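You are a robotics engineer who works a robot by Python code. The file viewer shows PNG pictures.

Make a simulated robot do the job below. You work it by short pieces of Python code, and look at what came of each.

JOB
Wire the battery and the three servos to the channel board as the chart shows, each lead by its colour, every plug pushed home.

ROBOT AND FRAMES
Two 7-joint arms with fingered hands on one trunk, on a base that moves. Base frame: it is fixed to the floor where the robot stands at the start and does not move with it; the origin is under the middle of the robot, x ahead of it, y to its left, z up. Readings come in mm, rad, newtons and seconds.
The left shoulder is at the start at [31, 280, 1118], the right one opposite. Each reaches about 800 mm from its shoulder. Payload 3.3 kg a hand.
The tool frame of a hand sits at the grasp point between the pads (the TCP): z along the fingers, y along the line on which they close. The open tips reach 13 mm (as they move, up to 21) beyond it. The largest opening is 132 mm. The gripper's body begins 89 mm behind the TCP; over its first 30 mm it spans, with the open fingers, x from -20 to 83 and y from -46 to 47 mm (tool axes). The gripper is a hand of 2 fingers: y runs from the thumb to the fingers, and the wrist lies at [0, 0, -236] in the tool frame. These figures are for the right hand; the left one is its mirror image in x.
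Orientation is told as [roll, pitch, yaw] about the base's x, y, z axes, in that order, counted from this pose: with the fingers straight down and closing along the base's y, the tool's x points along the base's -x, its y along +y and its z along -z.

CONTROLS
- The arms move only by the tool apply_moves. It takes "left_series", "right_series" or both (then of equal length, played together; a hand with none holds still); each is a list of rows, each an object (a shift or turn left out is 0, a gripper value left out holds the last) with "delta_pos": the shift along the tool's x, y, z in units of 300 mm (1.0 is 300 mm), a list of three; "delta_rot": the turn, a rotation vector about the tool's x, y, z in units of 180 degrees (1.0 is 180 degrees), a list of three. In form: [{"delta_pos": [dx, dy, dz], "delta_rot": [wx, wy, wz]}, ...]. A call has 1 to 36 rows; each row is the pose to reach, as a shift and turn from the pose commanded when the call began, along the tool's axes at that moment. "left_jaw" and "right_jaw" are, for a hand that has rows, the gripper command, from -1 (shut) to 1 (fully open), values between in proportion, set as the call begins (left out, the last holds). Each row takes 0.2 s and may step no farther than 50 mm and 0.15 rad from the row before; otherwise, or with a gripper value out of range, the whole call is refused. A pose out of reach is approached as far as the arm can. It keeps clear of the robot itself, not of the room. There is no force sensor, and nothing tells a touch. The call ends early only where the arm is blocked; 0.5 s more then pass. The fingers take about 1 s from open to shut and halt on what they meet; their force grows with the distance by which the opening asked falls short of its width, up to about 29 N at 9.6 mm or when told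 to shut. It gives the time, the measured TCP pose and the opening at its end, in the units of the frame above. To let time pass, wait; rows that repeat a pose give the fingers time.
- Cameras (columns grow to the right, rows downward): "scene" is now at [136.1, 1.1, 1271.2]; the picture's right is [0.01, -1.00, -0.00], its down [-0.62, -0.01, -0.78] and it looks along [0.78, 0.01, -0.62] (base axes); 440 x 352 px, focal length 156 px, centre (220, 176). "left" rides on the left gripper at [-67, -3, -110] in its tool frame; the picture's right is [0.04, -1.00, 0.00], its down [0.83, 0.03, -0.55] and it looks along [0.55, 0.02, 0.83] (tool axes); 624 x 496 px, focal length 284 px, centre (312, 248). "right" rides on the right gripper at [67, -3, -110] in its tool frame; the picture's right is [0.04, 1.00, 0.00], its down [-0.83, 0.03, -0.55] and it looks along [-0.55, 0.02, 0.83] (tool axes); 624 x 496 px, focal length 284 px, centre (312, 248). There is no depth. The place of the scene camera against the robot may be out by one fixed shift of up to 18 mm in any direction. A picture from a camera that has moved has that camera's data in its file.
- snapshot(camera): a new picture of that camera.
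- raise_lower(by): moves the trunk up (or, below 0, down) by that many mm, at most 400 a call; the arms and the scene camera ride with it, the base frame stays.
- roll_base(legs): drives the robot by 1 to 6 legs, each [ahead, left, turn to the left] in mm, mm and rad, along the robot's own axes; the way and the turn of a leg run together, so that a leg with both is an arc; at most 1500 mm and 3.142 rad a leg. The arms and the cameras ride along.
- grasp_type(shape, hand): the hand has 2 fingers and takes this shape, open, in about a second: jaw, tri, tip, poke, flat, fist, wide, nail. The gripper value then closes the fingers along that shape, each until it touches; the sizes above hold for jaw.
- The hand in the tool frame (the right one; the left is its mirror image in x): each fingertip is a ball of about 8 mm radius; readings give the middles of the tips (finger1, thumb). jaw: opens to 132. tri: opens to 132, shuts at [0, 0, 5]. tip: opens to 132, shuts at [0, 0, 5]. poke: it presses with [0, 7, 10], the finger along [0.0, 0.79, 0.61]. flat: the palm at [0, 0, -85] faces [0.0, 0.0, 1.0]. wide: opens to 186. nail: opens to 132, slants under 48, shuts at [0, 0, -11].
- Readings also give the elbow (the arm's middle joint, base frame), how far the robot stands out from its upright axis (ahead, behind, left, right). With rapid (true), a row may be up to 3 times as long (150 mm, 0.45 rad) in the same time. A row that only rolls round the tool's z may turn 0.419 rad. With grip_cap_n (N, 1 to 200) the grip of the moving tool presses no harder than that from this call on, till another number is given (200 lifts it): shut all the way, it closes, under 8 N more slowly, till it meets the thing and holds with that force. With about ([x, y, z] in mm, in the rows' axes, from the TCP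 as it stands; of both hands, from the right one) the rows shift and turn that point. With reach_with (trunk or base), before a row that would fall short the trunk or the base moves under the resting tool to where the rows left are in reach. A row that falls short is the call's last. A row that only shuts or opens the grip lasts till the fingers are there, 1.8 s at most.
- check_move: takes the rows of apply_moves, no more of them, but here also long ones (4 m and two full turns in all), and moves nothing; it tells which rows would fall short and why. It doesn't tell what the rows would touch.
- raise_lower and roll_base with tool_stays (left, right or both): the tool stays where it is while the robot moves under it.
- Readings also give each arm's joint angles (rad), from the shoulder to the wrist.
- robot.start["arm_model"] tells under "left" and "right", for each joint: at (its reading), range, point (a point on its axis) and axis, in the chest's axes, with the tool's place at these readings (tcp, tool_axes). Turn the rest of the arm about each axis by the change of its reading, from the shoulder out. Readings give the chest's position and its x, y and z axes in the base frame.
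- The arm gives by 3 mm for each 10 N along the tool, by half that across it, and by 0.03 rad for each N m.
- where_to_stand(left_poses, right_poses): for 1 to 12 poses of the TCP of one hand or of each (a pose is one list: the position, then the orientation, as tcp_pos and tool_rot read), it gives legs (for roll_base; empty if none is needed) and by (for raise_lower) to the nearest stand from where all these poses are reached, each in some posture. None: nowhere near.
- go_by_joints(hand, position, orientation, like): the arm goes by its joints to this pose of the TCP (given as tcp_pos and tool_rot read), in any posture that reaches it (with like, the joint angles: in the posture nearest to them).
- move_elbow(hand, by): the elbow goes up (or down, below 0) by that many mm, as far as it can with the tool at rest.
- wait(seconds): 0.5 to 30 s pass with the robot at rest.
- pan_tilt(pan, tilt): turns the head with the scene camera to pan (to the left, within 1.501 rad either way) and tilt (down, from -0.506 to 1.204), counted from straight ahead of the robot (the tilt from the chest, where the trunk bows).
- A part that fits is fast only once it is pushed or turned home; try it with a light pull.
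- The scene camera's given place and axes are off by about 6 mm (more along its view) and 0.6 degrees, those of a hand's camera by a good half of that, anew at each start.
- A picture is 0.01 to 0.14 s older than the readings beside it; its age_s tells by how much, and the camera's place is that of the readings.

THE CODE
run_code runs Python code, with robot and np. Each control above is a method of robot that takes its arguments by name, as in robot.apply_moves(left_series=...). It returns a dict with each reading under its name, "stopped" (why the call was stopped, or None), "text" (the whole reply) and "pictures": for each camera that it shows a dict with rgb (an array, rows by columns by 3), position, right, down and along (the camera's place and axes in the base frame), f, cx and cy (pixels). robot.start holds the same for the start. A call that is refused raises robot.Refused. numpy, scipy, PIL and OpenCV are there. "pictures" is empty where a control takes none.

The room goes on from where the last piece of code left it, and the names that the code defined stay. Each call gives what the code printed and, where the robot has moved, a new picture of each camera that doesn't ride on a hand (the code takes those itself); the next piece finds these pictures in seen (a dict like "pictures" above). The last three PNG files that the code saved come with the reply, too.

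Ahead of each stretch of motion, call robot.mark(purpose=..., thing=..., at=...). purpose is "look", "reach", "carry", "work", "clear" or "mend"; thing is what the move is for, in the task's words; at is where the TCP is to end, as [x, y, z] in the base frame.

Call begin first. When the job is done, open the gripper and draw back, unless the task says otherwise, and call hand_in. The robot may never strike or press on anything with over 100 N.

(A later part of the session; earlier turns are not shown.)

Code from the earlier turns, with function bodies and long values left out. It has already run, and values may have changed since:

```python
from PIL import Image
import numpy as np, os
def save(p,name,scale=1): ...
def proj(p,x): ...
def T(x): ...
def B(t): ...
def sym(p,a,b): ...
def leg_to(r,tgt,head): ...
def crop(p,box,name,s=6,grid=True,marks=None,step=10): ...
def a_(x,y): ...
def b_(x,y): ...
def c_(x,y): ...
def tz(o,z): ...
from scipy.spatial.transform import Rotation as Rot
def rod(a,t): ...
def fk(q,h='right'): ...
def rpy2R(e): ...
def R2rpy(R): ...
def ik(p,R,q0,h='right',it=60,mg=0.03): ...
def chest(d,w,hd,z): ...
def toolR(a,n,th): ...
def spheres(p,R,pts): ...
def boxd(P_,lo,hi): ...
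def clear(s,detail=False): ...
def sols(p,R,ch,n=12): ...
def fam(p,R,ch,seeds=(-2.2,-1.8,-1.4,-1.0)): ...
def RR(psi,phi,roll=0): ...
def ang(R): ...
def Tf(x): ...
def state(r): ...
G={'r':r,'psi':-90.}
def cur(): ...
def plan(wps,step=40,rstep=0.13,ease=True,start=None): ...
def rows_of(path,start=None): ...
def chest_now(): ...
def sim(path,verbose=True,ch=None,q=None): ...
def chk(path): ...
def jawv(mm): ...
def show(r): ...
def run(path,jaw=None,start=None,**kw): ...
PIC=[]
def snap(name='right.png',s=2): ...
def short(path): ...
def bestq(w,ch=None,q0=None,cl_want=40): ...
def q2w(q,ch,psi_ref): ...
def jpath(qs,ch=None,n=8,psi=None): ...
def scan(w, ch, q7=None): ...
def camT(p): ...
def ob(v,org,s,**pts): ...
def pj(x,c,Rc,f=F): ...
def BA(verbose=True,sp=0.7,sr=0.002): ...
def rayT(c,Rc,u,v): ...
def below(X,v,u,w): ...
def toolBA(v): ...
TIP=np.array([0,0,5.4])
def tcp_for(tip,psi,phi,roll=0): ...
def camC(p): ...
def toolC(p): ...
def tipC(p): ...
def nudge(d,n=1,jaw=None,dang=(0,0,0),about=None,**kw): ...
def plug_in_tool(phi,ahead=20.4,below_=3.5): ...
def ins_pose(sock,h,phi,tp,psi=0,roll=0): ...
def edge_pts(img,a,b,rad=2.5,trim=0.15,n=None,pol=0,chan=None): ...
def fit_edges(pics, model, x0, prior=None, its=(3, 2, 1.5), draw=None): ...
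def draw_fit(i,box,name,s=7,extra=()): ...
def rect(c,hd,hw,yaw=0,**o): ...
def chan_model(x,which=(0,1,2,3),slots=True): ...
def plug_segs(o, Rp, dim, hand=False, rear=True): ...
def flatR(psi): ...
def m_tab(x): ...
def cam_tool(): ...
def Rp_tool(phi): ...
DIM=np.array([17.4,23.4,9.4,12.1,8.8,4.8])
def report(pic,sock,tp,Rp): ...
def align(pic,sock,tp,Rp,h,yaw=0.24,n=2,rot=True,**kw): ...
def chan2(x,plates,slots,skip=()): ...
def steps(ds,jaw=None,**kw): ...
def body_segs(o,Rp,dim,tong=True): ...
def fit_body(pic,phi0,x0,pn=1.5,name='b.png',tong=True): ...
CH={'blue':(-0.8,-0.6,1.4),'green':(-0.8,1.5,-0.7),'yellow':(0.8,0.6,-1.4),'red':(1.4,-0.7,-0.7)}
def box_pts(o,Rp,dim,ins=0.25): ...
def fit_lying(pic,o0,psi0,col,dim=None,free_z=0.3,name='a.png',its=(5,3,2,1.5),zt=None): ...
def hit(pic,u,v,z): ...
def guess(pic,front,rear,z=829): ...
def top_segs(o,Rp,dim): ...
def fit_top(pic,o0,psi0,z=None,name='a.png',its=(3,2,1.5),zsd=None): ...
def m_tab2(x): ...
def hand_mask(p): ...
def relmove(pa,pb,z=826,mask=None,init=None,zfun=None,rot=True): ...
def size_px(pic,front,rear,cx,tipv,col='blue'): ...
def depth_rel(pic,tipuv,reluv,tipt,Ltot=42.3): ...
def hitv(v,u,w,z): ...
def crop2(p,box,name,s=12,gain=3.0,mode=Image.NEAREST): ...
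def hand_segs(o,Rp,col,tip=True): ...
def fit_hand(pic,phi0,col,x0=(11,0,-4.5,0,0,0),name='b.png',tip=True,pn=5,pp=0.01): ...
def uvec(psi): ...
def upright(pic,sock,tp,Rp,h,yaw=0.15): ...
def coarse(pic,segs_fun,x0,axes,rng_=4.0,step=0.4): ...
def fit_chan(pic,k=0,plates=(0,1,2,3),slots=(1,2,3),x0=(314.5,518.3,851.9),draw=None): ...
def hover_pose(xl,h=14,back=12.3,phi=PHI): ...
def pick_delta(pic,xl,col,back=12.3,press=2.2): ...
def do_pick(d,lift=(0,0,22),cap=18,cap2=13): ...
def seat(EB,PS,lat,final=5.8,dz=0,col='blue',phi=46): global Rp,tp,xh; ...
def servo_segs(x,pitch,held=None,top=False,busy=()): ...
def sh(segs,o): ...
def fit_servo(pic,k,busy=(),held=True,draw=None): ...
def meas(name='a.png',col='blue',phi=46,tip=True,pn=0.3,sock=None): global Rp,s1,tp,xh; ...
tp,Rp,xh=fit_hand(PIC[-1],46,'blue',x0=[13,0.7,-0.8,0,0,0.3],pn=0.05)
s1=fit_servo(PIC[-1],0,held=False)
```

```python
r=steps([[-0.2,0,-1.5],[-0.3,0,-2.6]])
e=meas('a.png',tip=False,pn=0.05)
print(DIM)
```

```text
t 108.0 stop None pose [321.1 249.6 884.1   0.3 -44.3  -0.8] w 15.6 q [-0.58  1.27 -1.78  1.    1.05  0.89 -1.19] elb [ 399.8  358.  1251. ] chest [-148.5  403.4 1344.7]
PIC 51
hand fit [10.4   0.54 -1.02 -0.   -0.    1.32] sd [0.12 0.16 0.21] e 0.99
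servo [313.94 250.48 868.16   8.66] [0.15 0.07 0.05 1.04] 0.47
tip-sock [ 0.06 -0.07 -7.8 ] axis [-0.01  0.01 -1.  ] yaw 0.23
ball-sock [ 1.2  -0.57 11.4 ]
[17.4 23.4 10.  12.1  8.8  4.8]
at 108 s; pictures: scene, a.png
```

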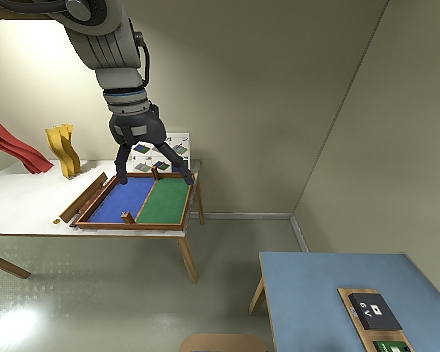

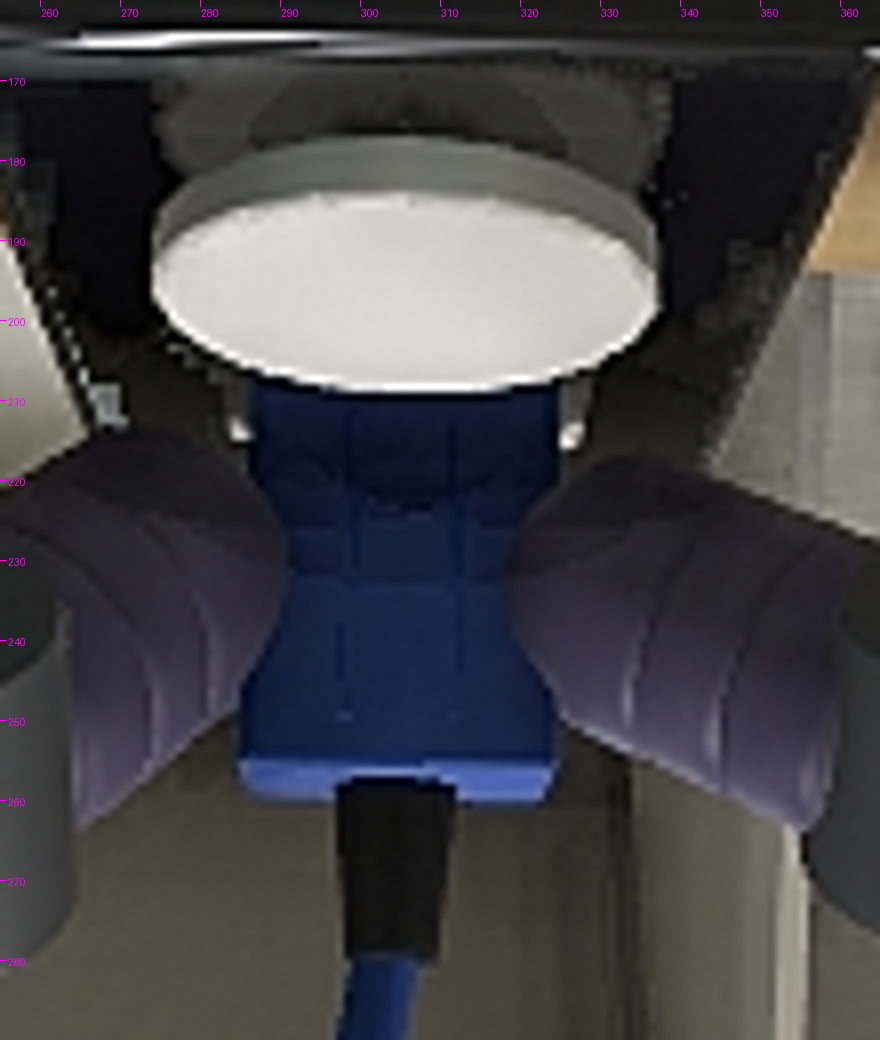

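```python
def rear_segs(o,Rp,col):
    W,L,Tk,tw,tl,tt=DIM;f=lambda a,s,n:o+Rp@np.array([a,s,n]);h=Tk/2-0.4;segs=[]
    for sg in(1,-1):
        segs+=[(f(-L+0.9,sg*W/2,h),f(-L+3.5,sg*W/2,h),dict(trim=0.05,n=3)),(f(-3.5,sg*W/2,h),f(-5.5,sg*W/2,h),dict(trim=0.05,n=2))]
    segs.append((f(-33.5,1.6,2.5),f(-33.5,-1.6,2.5),dict(chan=CH[col],trim=0.05,n=12)))
    return segs
def fit_rear(pic,phi0,col,x0):
    R0p=Rp_tool(phi0);x0=np.array(x0,float)
    def pose(x): return TIP+R0p@x[:3],R0p@Rot.from_rotvec(np.radians(x[3:6])).as_matrix()
    x,sd,e=fit_edges([(pic,cam_tool())],lambda x:[rear_segs(*pose(x),col)],x0,prior=lambda x:np.r_[(x[2]-x0[2])/0.02,(x[3]-x0[3])/0.01,(x[4]-x0[4])/0.01],its=(4,3,2,1.5))
    o,Rp=pose(x);print('rear fit',x,'e',round(e,2));return o+Rp[:,0]*DIM[4],Rp,x
for i,x0 in [(48,13.6),(49,12.7),(50,12),(51,11.4)]:
    fit_rear(PIC[i],46,'blue',[x0,0.6,-0.75,0,0,0.5])
def meas2(name='a.png',col='blue',phi=46):
    global tp,Rp,xh,s1
    pc=snap(None);tp,Rp,xh=fit_rear(pc,phi,col,xh)
    s1=G['sock'](pc);e,Rw=report(pc,s1,tp,Rp);print('ball-sock',(tipC(pc)-s1).round(2))
    if name: crop(pc,(255,160,365,290),name,8)
    return e
xh=np.array([11.4,0.6,-0.75,0,0,1.0])
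robot.mark(purpose='work',thing='blue lead',at=list(B(toolC(PIC[-1])[:3]+[0,0,8])))
r=steps([[0,0,3],[0,0,6],[0,0,8]])
xh[0]=12.5
e=meas2()
```

```text
rear fit [13.66  0.72 -0.75 -0.   -0.    0.04] e 0.38
rear fit [12.75  0.82 -0.75 -0.    0.    1.8 ] e 0.31
rear fit [11.86  0.76 -0.75 -0.    0.    1.24] e 0.4
rear fit [11.11  0.59 -0.75 -0.    0.    1.3 ] e 0.24
t 109.0 stop None pose [320.4 250.3 886.8   0.1 -43.9  -0.7] w 14.3 q [-0.53  1.3  -1.88  1.06  1.07  0.85 -1.2 ] elb [ 403.7  363.7 1256.8] chest [-147.9  403.6 1342. ]
PIC 52
rear fit [13.23  0.33 -0.75 -0.    0.    1.18] e 0.36
servo [313.32 249.48 867.84   7.47] [0.14 0.06 0.05 0.96] 0.38
tip-sock [ 0.09  0.01 -8.18] axis [-0.    0.01 -1.  ] yaw 0.07
ball-sock [ 0.9  -0.27 13.85]
at 109 s; pictures: scene, a.png
```

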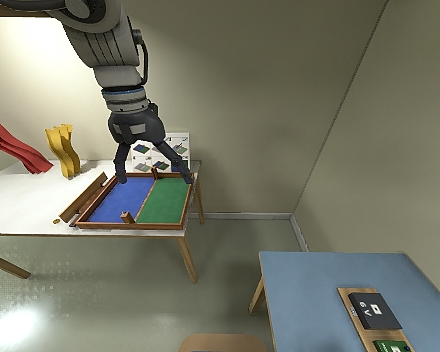

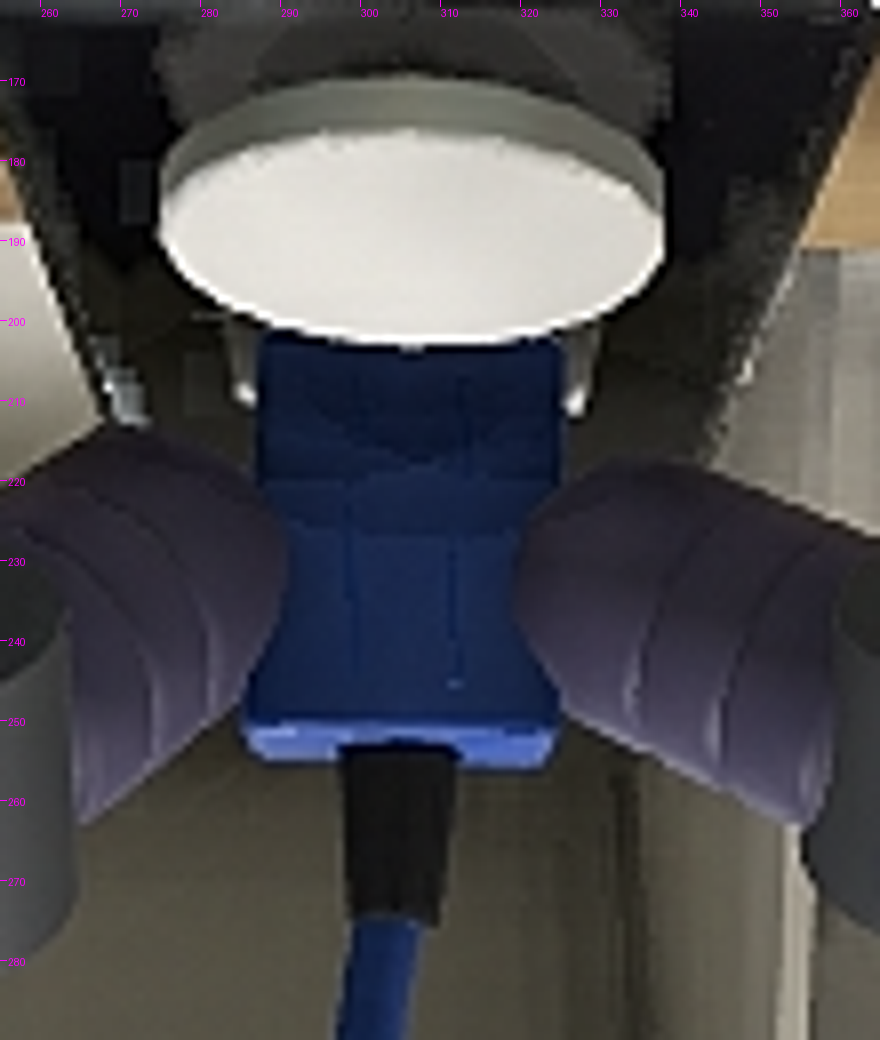

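```python
r=steps([[0,0,2.5]])
xh[0]=13.8
e=meas2()
```

```text
t 109.7 stop None pose [322.1 250.  887.6   0.2 -43.9  -0.7] w 14.2 q [-0.52  1.3  -1.89  1.07  1.07  0.84 -1.21] elb [ 401.3  367.7 1256.8] chest [-147.6  403.9 1342. ]
PIC 53
rear fit [13.68  0.37 -0.75 -0.   -0.    0.95] e 0.48
servo [315.77 250.16 869.09   5.6 ] [0.13 0.05 0.05 0.91] 0.39
tip-sock [-0.51 -0.02 -7.14] axis [ 0.    0.01 -1.  ] yaw 0.12
ball-sock [ 0.24 -0.29 15.34]
at 110 s; pictures: scene, a.png
```

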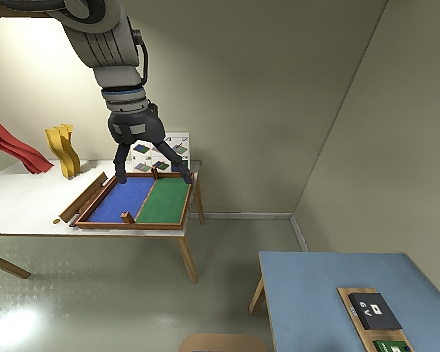

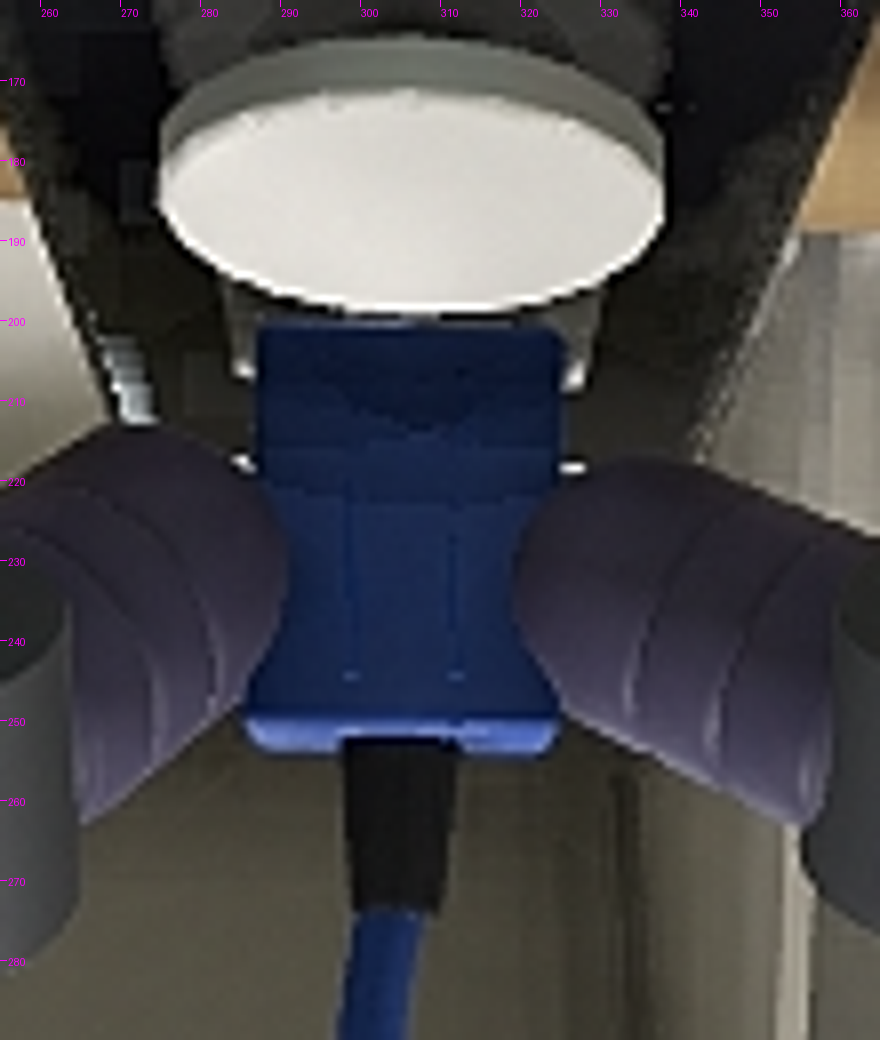

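```python
for i,p in enumerate(PIC):
    print(i,p['r']['clock'],toolC(p).round(1),p['r']['right_width'])
```

```text
0 18.4 [377.6 751.7 984.1  -0.1   8.1   0.1] 35.3
1 22.2 [457.6 741.7 878.9  84.3  46.8   0.2] 35.7
2 23.1 [466.9 718.4 838.6  84.3  48.5   0.1] 31.5
3 23.8 [467.6 718.5 832.6  84.3  48.6   0.1] 32.5
4 24.5 [466.7 718.6 833.5  84.3  48.6   0.3] 18.4
5 25.7 [469.4 721.7 853.   84.2  48.8   0.1] 13.3
6 29.9 [321.4 521.7 889.5  -0.3 -41.6  -0.2] 15.0
7 30.7 [323.1 517.  877.6  -0.2 -41.6  -0.3] 14.9
8 31.8 [322.1 518.1 875.1  -0.2 -41.6  -0.2] 14.9
9 33.0 [322.8 519.9 871.9  -0.2 -41.5  -0.1] 1.2
10 33.0 [322.8 519.9 871.9  -0.2 -41.5  -0.1] 1.2
11 36.4 [290.4 635.6 940.1 -49.8  -7.8   0.3] 130.9
12 38.3 [185.7 644.8 857.8 -83.6   0.1  -0. ] 42.3
13 38.3 [185.7 644.8 857.8 -83.6   0.1  -0. ] 42.3
14 39.7 [199.5 639.8 827.6 -82.7  -0.3  -0.1] 22.6
15 40.8 [199.9 636.4 815.6 -82.8  -0.4  -0.1] 22.6
16 43.3 [199.  635.7 832.  -82.7  -0.3  -0.1] 14.3
17 46.0 [ 494.7  703.8  816.2 -122.8    0.1    0.1] 14.3
18 48.7 [ 474.   702.5  882.5 -122.8   -0.1    0.3] 31.2
19 56.0 [489.  703.9 848.2  57.1  45.4   0.3] 30.4
20 56.9 [493.6 699.8 835.5  57.1  45.3   0.3] 30.4
21 57.6 [493.1 701.1 833.5  57.   45.8   0.3] 31.2
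22 58.5 [493.4 702.8 833.1  57.   45.8   0.4] 21.2
23 59.5 [492.3 703.4 831.7  57.   45.7   0.7] 14.2
24 60.4 [492.5 698.9 853.   57.   45.4   0.2] 15.1
25 64.3 [378.5 594.2 862.1 -26.  -44.3   0. ] 14.2
26 65.6 [368.4 600.6 864.2 -26.1 -44.3   0.3] 14.7
27 69.9 [379.1 594.6 878.  -26.1 -44.3   0.3] 10.9
28 70.6 [381.2 590.5 885.5 -26.1 -44.3   0.2] 11.4
29 72.1 [317.3 520.1 884.7   0.2 -43.3  -2.4] 10.0
30 74.2 [319.3 516.1 877.8   0.3 -43.1  -1.6] 10.1
31 75.3 [317.3 517.4 876.    0.2 -43.1  -1.6] 10.3
32 76.4 [318.4 518.7 874.7   0.2 -43.1  -1.4] 11.5
33 77.3 [318.6 515.6 877.    0.2 -43.   -1.6] 11.4
34 78.9 [317.6 517.3 872.8   0.3 -43.1  -1.4] 11.6
35 79.8 [318.7 517.4 870.    0.2 -43.2  -1.6] 12.0
36 81.0 [318.1 517.  866.4   0.3 -43.3  -1.3] 12.0
37 81.4 [318.7 516.9 864.6   0.2 -43.4  -1.2] 12.0
38 82.5 [317.9 516.8 866.8   0.2 -43.   -1.4] 11.2
39 84.5 [375.6 511.2 903.6  -2.2 -37.    0.3] 31.0
40 88.4 [435.  333.4 915.4 -90.3  42.2   0.2] 25.7
41 90.4 [442.2 273.1 846.8 -50.   46.1   0.1] 25.7
42 94.0 [444.9 275.9 855.7 -50.   46.1   0.1] 13.2
43 98.9 [378.  359.6 864.8  36.1 -44.4   0.2] 13.0
44 100.1 [366.1 349.2 864.9  36.1 -44.    0.1] 13.8
45 101.6 [375.2 354.8 889.5  36.  -44.2   0.1] 13.7
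46 103.4 [318.9 249.6 901.6   0.1 -44.2  -0.8] 12.7
47 104.9 [318.9 249.4 896.8   0.2 -44.2  -0.6] 12.7
48 104.9 [318.9 249.4 896.8   0.2 -44.2  -0.6] 12.7
49 106.1 [319.4 248.9 892.3   0.2 -44.2  -0.7] 14.0
50 107.3 [320.3 249.9 884.8   0.2 -44.3  -0.6] 14.6
51 108.0 [318.9 250.  883.4   0.2 -44.4  -0.7] 15.6
52 109.0 [318.  249.3 885.6   0.1 -44.1  -0.6] 14.3
53 109.7 [319.8 249.9 888.3   0.1 -44.   -0.6] 14.2
at 110 s; pictures: none, as the robot has not moved
```

```python
import io,contextlib
x0=np.array([12.5,0.5,-1.5,0,0,-2.])
for i in range(33,39):
    with contextlib.redirect_stdout(io.StringIO()):
        if i==33:
            a,b,x0=fit_hand(PIC[i],45.7+1,'blue',x0=x0,name=None,tip=True,pn=2)
        else:
            a,b,x0=fit_hand(PIC[i],45.7+1,'blue',x0=x0,name=None,tip=False,pn=0.05)
        s=fit_chan(PIC[i],0)
        e,_=report(PIC[i],s,a,b)
    print(i,x0.round(2),'tip',e.round(2),'ball',(tipC(PIC[i])-s).round(2))
ims=[]
for i in (36,37,38,39):
    crop(PIC[i],(265,170,345,280) if i<39 else (265,150,345,260),'t.png',5);ims.append(Image.open('t.png').copy())
W=Image.new('RGB',(1600,550))
for k,im in enumerate(ims): W.paste(im,(400*k,0))
W.save('a.png')
print(PIC[38]['r']['text'][:1500])
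```

```text
33 [11.12  1.42  1.2   0.   -0.    2.71] tip [ 1.09 -1.06  1.56] ball [-0.21 -2.35 21.5 ]
34 [10.14  1.19  1.12 -0.   -0.    2.19] tip [ 0.06  0.44 -1.81] ball [-1.13 -0.62 17.15]
35 [ 9.41  0.79  1.08  0.   -0.    1.04] tip [-0.21  0.09 -4.09] ball [-1.32 -0.37 14.13]
36 [ 9.2   1.02  1.02  0.   -0.    1.68] tip [ 0.42  0.11 -8.53] ball [-0.6  -0.76  9.49]
37 [11.11  0.32  1.02 -0.   -0.    0.17] tip [  0.61  -0.75 -10.59] ball [-0.39 -0.69  9.32]
38 [10.61  1.59  0.99 -0.   -0.    2.48] tip [ 0.23  0.51 -8.49] ball [-0.85 -0.98 10.95]
clock: 82.5
left_tcp_pos: [11.1, 565.5, 1269.5]
left_tool_rot: [0.002, 0.0, 1.776]
left_width: 132.1
left_shape: jaw
left_fingertips: [[1.0, 73.4, 5.7], [-0.3, -74.5, 4.0]]
left_joint angles: [2.396, 0.19, -1.941, 1.51, -1.463, 0.812, -1.932]
left_elbow: [-111.8, 382.3, 1545.6]
right_tcp_pos: [676.9, 431.4, 866.8]
right_tool_rot: [0.036, -0.749, -2.963]
right_width: 11.2
right_shape: jaw
right_fingertips: [[-0.9, 13.4, 4.2], [0.4, -11.9, 3.5]]
right_joint angles: [0.592, 1.47, -1.789, 1.342, -0.428, 0.874, -1.614]
right_elbow: [786.3, 385.7, 1294.4]
right joints allow a turn about the tool's z of: [4.712, -1.396]
trunk travel left (down, up): [-625.0, 136.0]
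robot x, y, heading: [237.4, 220.6, 1.773]
stands out: [472.0, 293.0, 372.0, 683.0]
chest position: [241.2, 229.2, 1342.9]
chest axes: [[-0.2039, 0.979, -0.006], [-0.979, -0.2039, 0.0026], [0.0013, 0.0064, 1.0]]
head pan, tilt: [0.01, 0.667]
at 110 s; pictures: t.png, a.png
```

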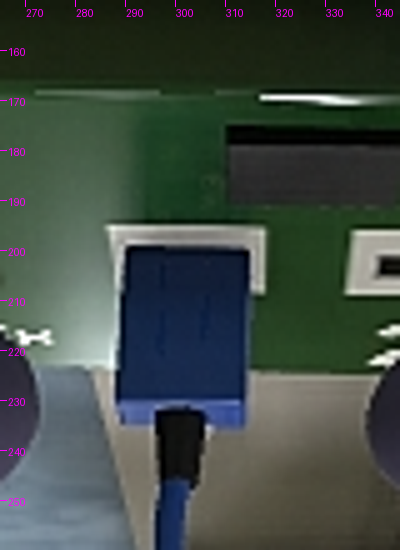

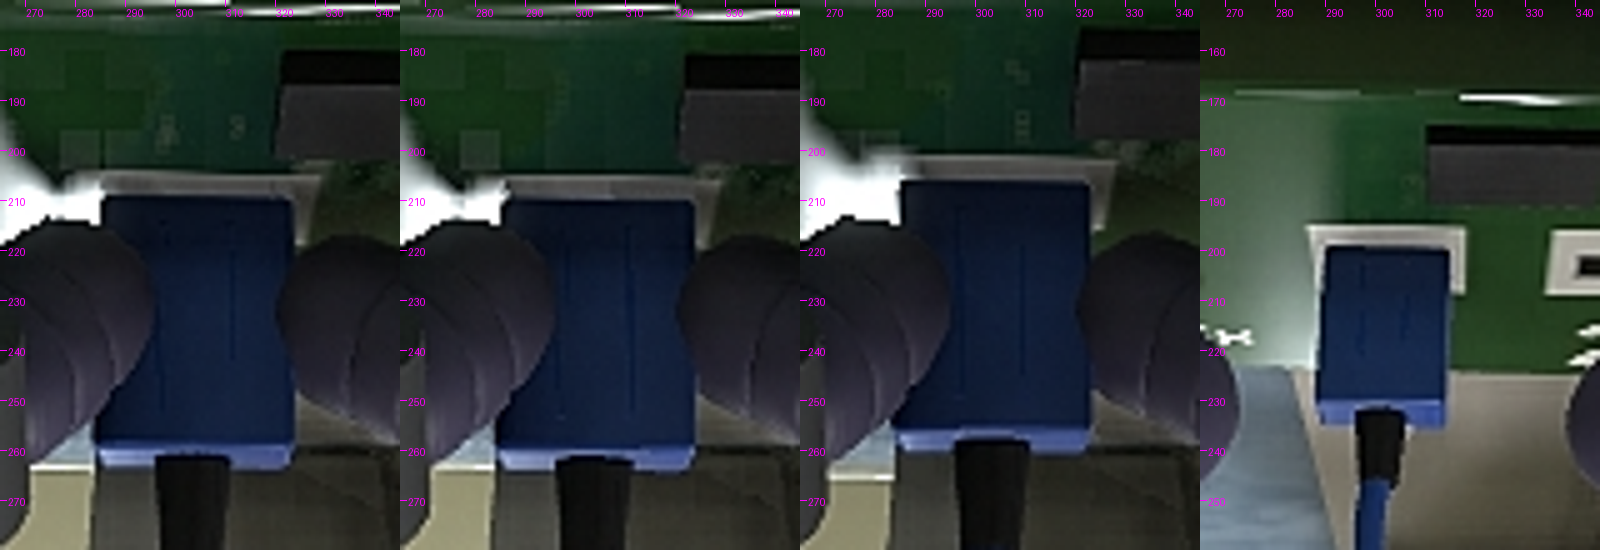

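```python
robot.mark(purpose='work',thing='blue lead',at=list(B(toolC(PIC[-1])[:3]+[0,0,10])))
r=steps([[0,0,2],[0,0,4]])
e=meas2('a.png')
```

```text
t 110.6 stop None pose [321.4 250.9 892.1   0.2 -44.   -0.8] w 14.2 q [-0.52  1.32 -1.9   1.09  1.07  0.84 -1.22] elb [ 405.1  365.  1263.4] chest [-148.2  403.2 1342.3]
PIC 54
rear fit [12.89  0.16 -0.75 -0.   -0.    0.69] e 0.29
servo [314.55 249.77 867.29   7.2 ] [0.13 0.05 0.05 0.84] 0.37
tip-sock [-0.71 -0.14 -1.08] axis [-0.  0. -1.] yaw 0.11
ball-sock [ 0.13 -0.16 20.6 ]
at 111 s; pictures: scene, a.png
```

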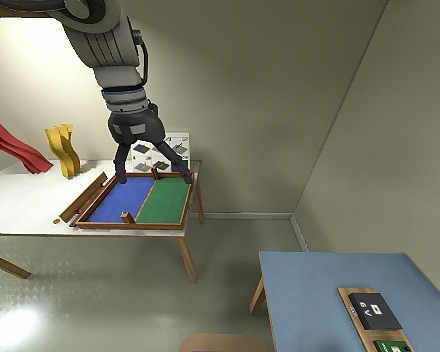

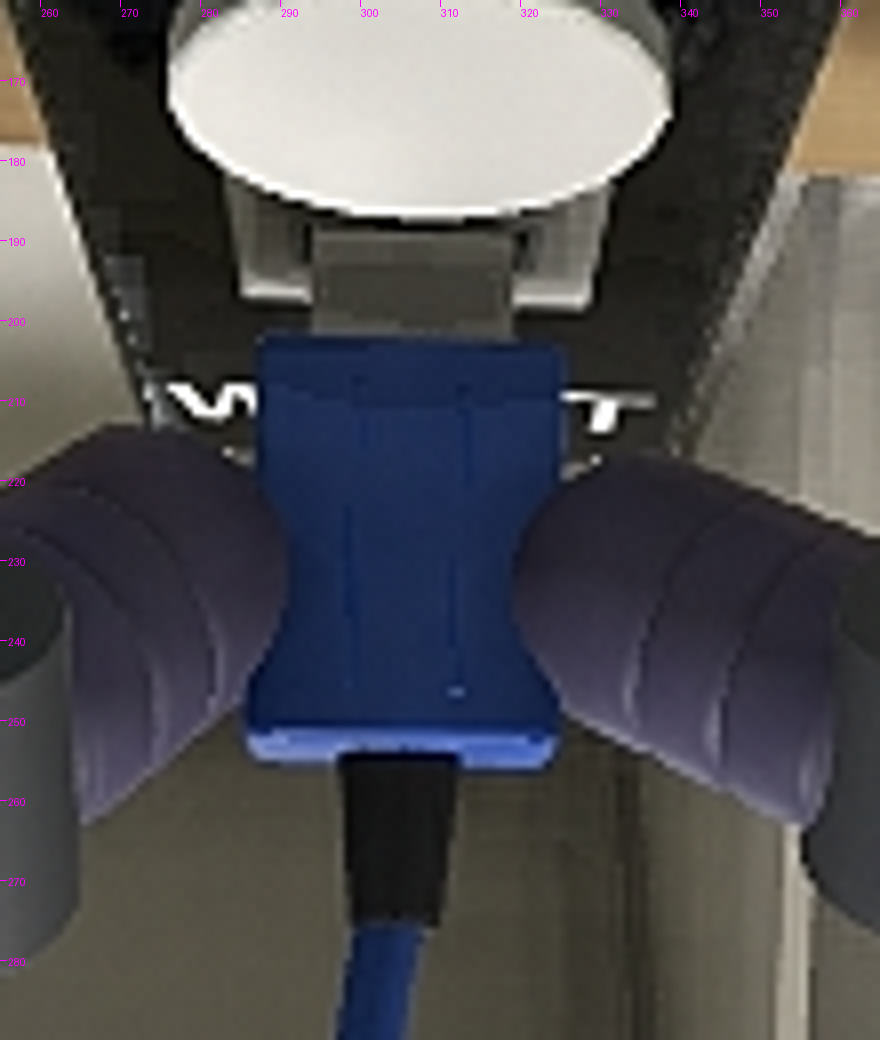

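```python
r=steps([[0.3,0,5],[0.6,0.1,10],[0.6,0.1,10],[0.6,0.1,5],[0.6,0.1,2.3]])
e=meas('a.png')
```

```text
t 111.9 stop None pose [320.6 251.5 896.9   0.1 -44.1  -0.7] w 12.7 q [-0.52  1.33 -1.9   1.1   1.07  0.84 -1.22] elb [ 404.   368.6 1262.5] chest [-148.1  403.2 1342.2]
PIC 55
hand fit [13.28  0.6  -0.67 -0.   -0.    0.8 ] sd [0.06 0.05 0.18] e 0.34
servo [315.39 248.99 868.8    5.79] [0.12 0.05 0.05 0.83] 0.34
tip-sock [-0.06  1.77  0.94] axis [-0.  0. -1.] yaw 0.05
ball-sock [ 0.71  1.29 23.02]
at 112 s; pictures: scene, a.png
```

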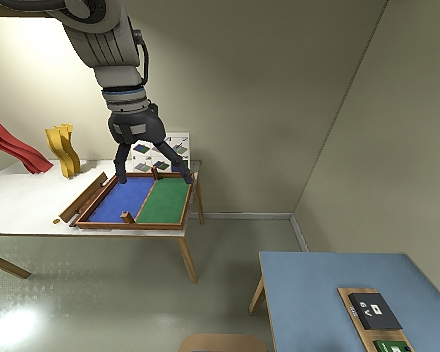

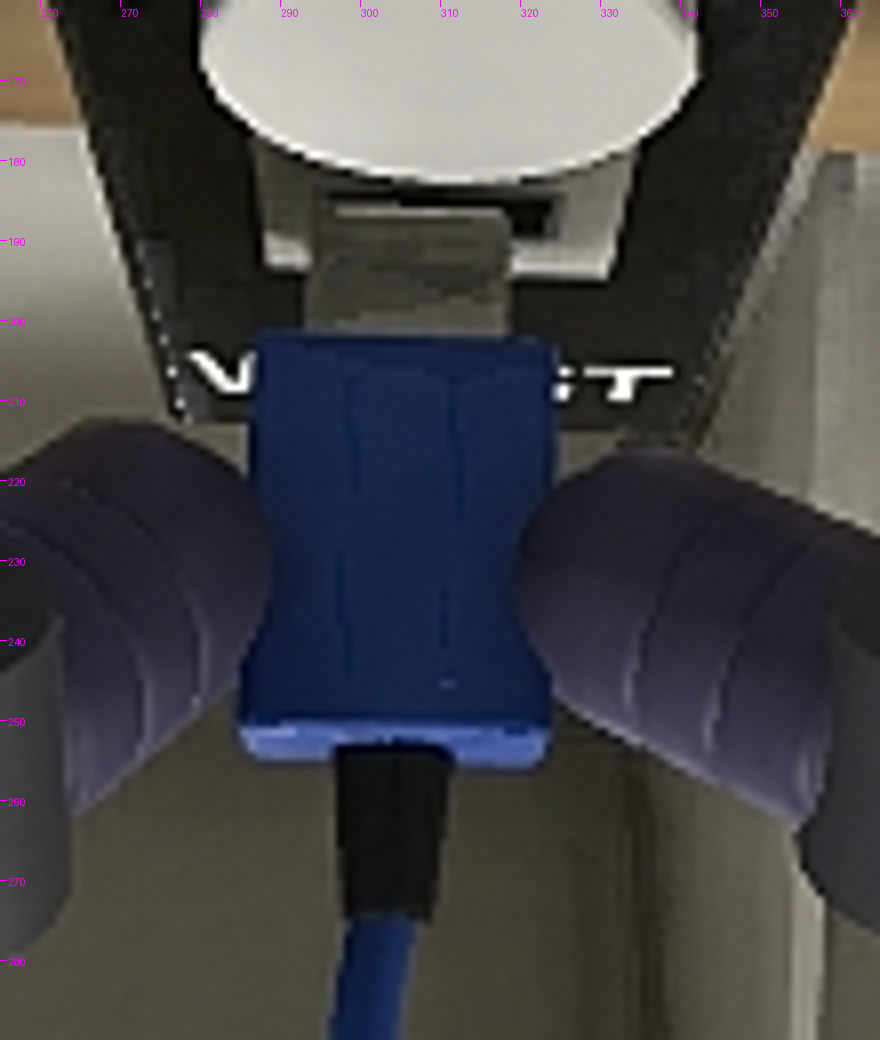

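```python
r=steps([[0,-1.5,-0.2]])
e=meas('a.png')
print(G['r']['right_fingertips'],PIC[54]['r']['right_fingertips'],PIC[51]['r']['right_fingertips'],PIC[48]['r']['right_fingertips'])
```

```text
t 112.5 stop None pose [321.5 249.  894.8   0.2 -44.1  -0.7] w 12.8 q [-0.54  1.32 -1.88  1.08  1.09  0.84 -1.21] elb [ 402.6  366.6 1263.7] chest [-148.2  403.2 1342.2]
PIC 56
hand fit [13.22  0.73 -0.47 -0.   -0.    1.31] sd [0.06 0.07 0.18] e 0.44
servo [314.38 249.98 867.61   4.88] [0.12 0.05 0.05 0.83] 0.33
tip-sock [ 0.64 -0.54  0.71] axis [-0.    0.01 -1.  ] yaw 0.17
ball-sock [ 1.2  -1.21 22.74]
[[-0.3, 13.6, 5.2], [0.2, -16.3, 4.9]] [[0.2, 13.3, 4.8], [-0.5, -15.0, 3.9]] [[0.2, 13.4, 4.3], [-0.5, -15.0, 3.9]] [[-0.6, 12.9, 5.5], [-0.5, -16.0, 5.0]]
at 112 s; pictures: scene, a.png
```

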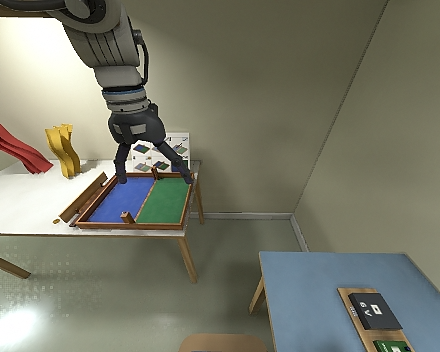

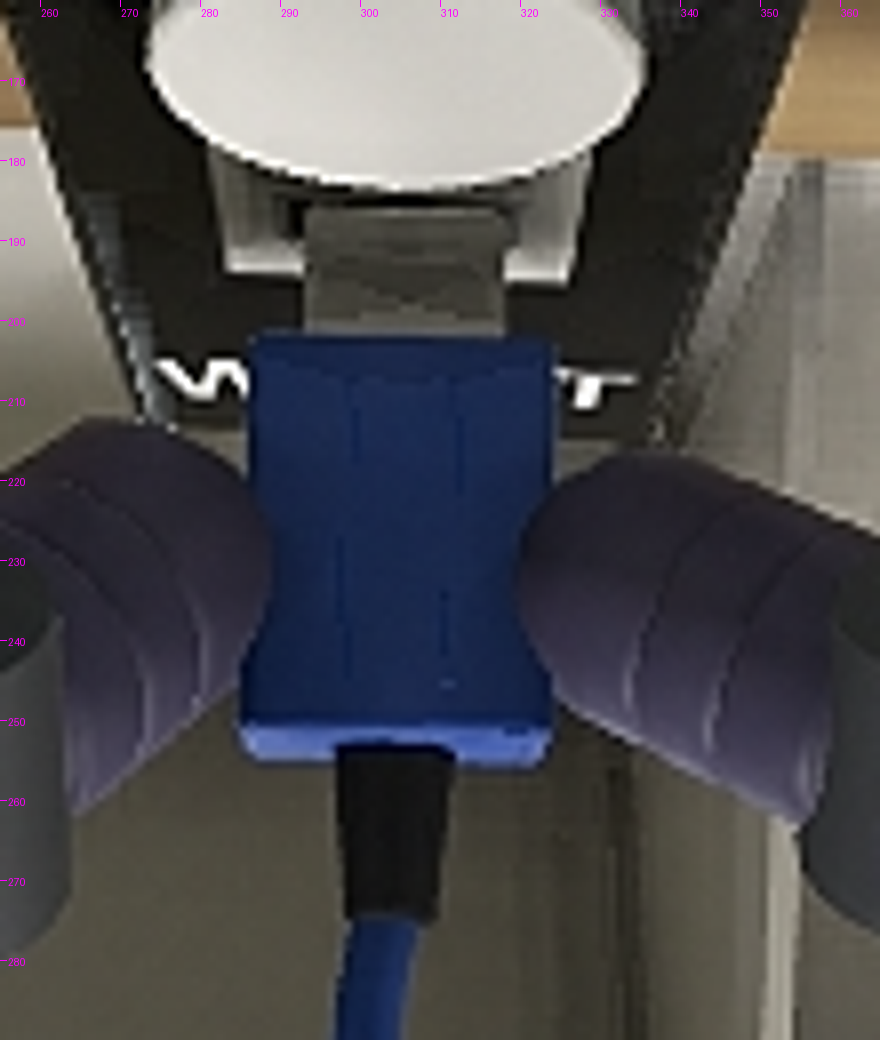

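```python
robot.mark(purpose='work',thing='blue lead',at=list(B(toolC(PIC[-1])[:3]+[0,0,-12])))
r=steps([[-0.5,0.3,-0.5],[-0.5,0.3,-3],[-0.5,0.3,-6],[-0.6,0.2,-9],[-0.7,0.2,-12],[-0.8,0.2,-14.5]])
xh[0]=11.8
e=meas2('a.png');print(G['r']['right_fingertips'])
```

```text
t 113.9 stop None pose [321.7 248.8 883.4   0.1 -44.4  -0.7] w 15.1 q [-0.56  1.27 -1.83  1.    1.09  0.87 -1.17] elb [ 400.9  357.4 1251.4] chest [-148.6  404.  1342.3]
PIC 57
rear fit [11.1   0.86 -0.47 -0.   -0.    1.46] e 0.34
servo [314.69 249.81 867.72   5.08] [0.14 0.05 0.04 0.98] 0.42
tip-sock [ 0.68  0.03 -8.41] axis [-0.01  0.01 -1.  ] yaw 0.16
ball-sock [ 1.26 -0.82 11.49]
[[-0.2, 13.5, 4.6], [-0.5, -14.6, 4.0]]
at 114 s; pictures: scene, a.png
```

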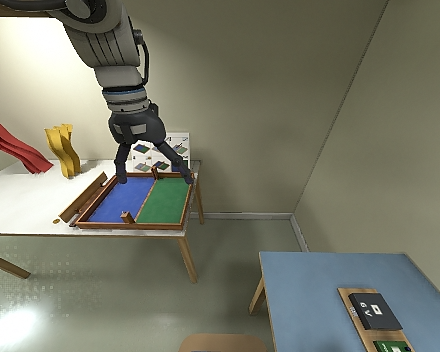

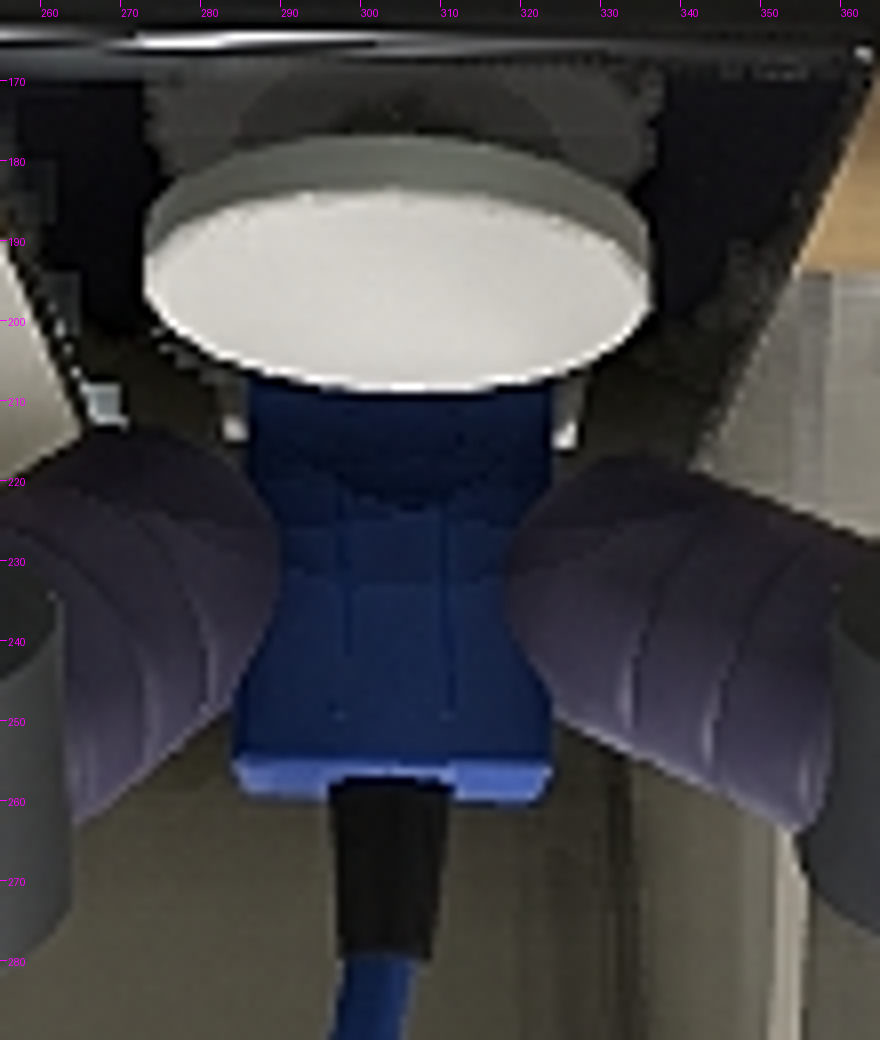

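```python
r=steps([[0,0,0],[-0.2,0,-2],[-0.4,0,-4.2]],jaw=0,grip_cap_n=24)
xh[0]=10.2
e=meas2('a.png');print(G['r']['right_fingertips'])
```

```text
t 114.9 stop None pose [322.1 250.1 883.8   0.3 -44.4  -0.8] w 15.2 q [-0.56  1.27 -1.83  1.    1.09  0.88 -1.17] elb [ 401.7  358.  1251.2] chest [-150.4  404.3 1340.6]
PIC 58
rear fit [10.42  0.45 -0.47 -0.   -0.    1.28] e 0.27
servo [314.56 249.38 869.23   9.52] [0.15 0.06 0.05 1.06] 0.43
tip-sock [ 0.35 -0.07 -8.61] axis [-0.01  0.01 -1.  ] yaw 0.43
ball-sock [ 0.97 -0.45 10.61]
[[-0.2, 13.5, 4.6], [0.1, -14.5, 4.2]]
at 115 s; pictures: scene, a.png
```

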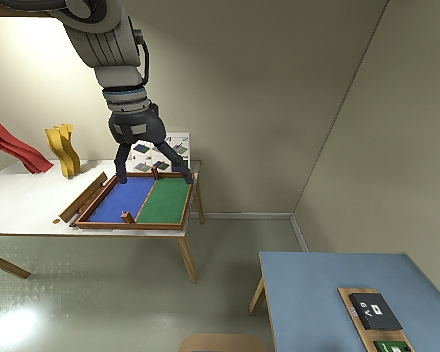

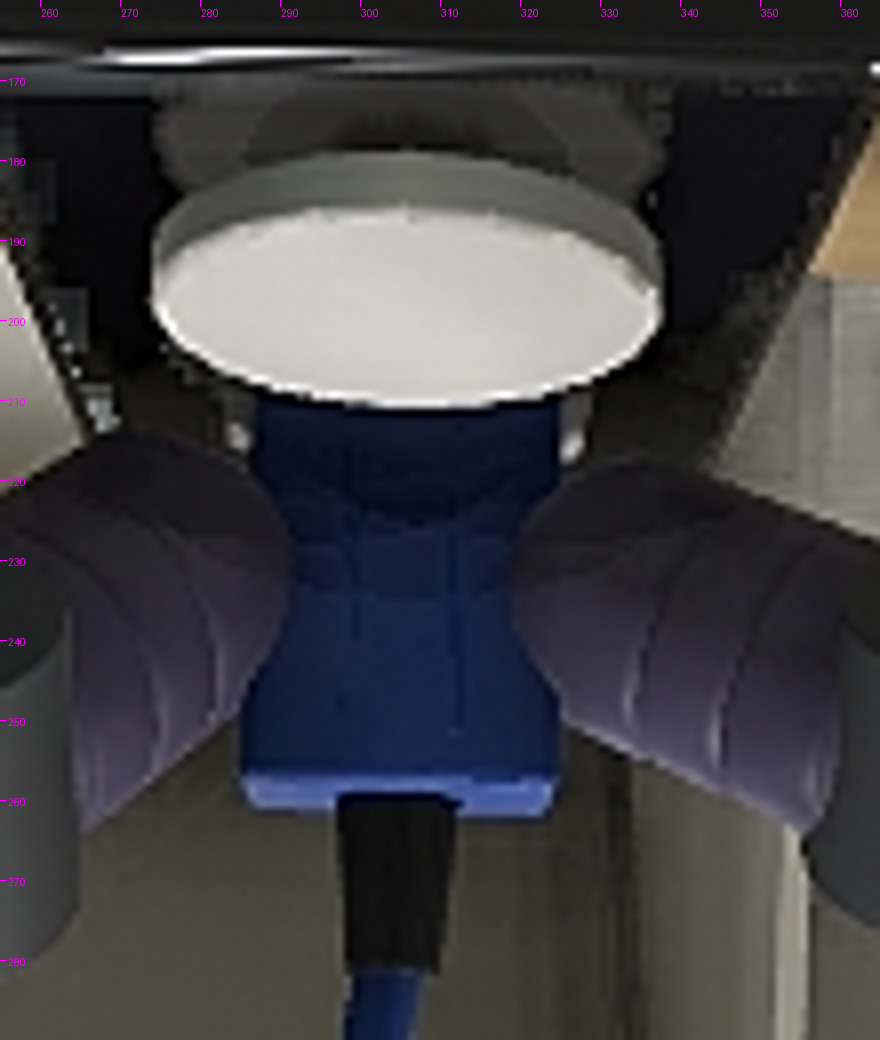

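```python
robot.mark(purpose='work',thing='blue lead',at=list(B(toolC(PIC[-1])[:3]+[0,0,4])))
r=steps([[0.3,0,4],[0.7,0,8],[0.9,0,10.3]])
xh[0]=13.0
e=meas2('a.png');print(G['r']['right_fingertips'])
```

```text
t 115.9 stop None pose [321.4 250.6 884.6   0.2 -43.9  -0.7] w 14.6 q [-0.54  1.29 -1.87  1.05  1.07  0.85 -1.2 ] elb [ 401.4  363.  1257.8] chest [-148.6  402.8 1341. ]
PIC 59
rear fit [12.65  0.77 -0.47 -0.   -0.    1.07] e 0.17
servo [314.17 251.66 867.26  10.13] [0.14 0.06 0.05 0.99] 0.35
tip-sock [ 0.23 -0.26 -8.26] axis [-0.    0.01 -1.  ] yaw 0.07
ball-sock [ 0.75 -1.   13.2 ]
[[-0.2, 13.5, 4.6], [-0.4, -14.9, 4.1]]
at 116 s; pictures: scene, a.png
```

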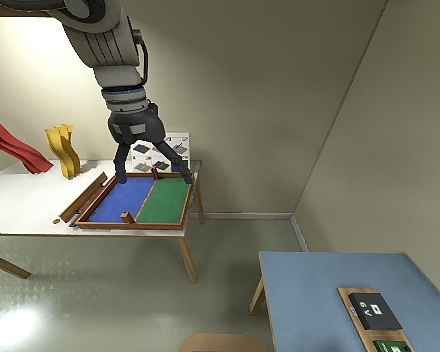

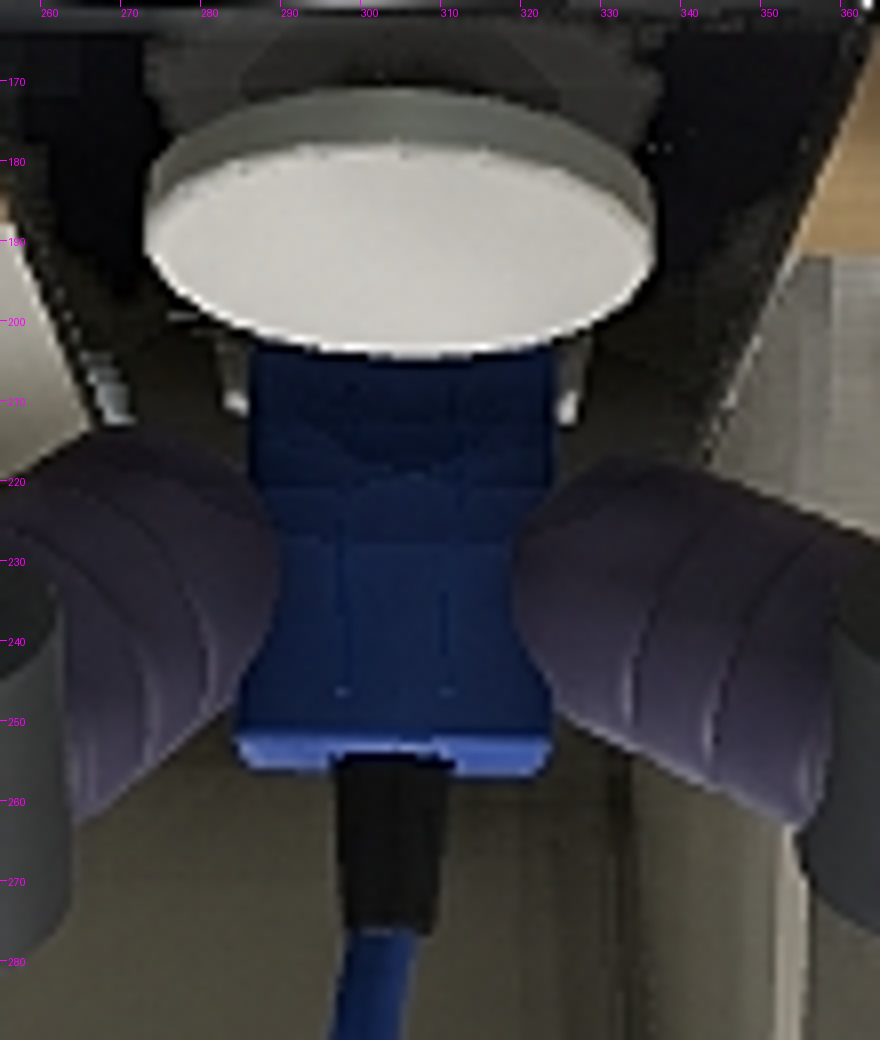

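```python
r=steps([[0,0,2.0]])
xh[0]=13.3
e=meas2('a.png');print(G['r']['right_fingertips'])
```

```text
t 116.4 stop None pose [320.3 248.9 887.8   0.1 -43.9  -0.6] w 13.8 q [-0.54  1.3  -1.87  1.06  1.08  0.85 -1.2 ] elb [ 401.9  366.  1256.5] chest [-148.5  402.8 1341. ]
PIC 60
rear fit [12.84  0.86 -0.47 -0.   -0.    1.57] e 0.27
servo [315.22 250.71 866.82   7.13] [0.14 0.06 0.05 0.96] 0.39
tip-sock [ 0.22 -0.26 -7.07] axis [-0.    0.02 -1.  ] yaw 0.09
ball-sock [ 0.73 -1.14 14.58]
[[-0.2, 13.5, 4.6], [-0.4, -14.9, 4.1]]
at 116 s; pictures: scene, a.png
```

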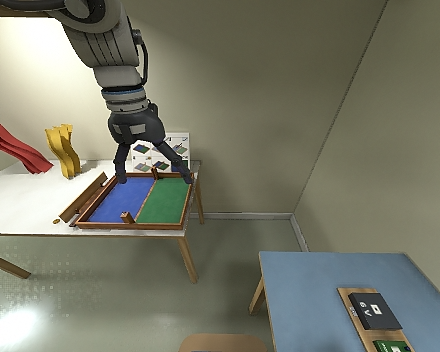

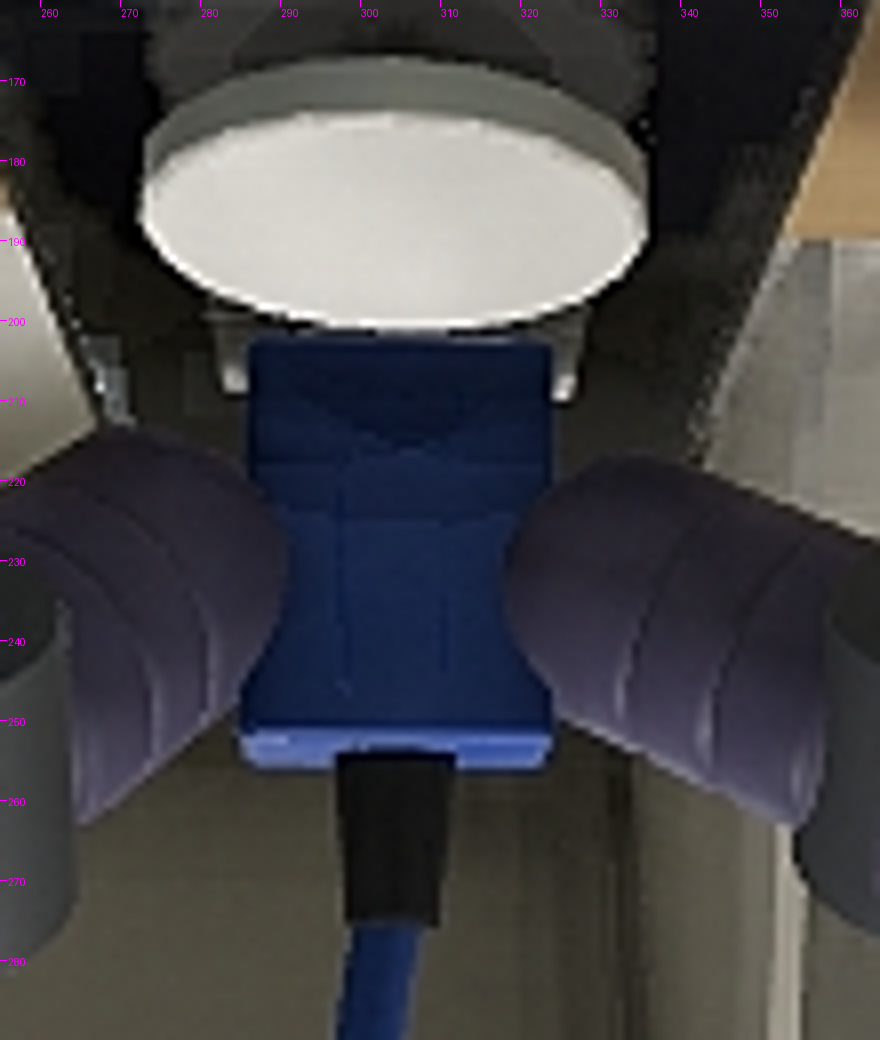

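```python
robot.mark(purpose='work',thing='blue lead',at=list(B(toolC(PIC[-1])[:3]+[0,0,8])))
r=steps([[0,0,5],[0,0,10],[0,0,13],[0,0,10],[0,0,6.5]],jaw=0,grip_cap_n=17)
xh[0]=12.6
e=meas('a.png')
```

```text
t 117.7 stop None pose [322.1 248.5 895.9   0.2 -44.2  -0.8] w 13.8 q [-0.54  1.32 -1.88  1.09  1.08  0.85 -1.22] elb [ 403.7  368.5 1262. ] chest [-149.5  402.7 1341. ]
PIC 61
hand fit [12.62  0.72 -0.37 -0.   -0.    1.17] sd [0.06 0.07 0.18] e 0.29
servo [315.07 250.09 868.61   4.95] [0.12 0.05 0.05 0.79] 0.34
tip-sock [ 0.5  -0.26  2.07] axis [-0.    0.01 -1.  ] yaw 0.11
ball-sock [ 0.96 -0.89 23.49]
at 118 s; pictures: scene, a.png
```

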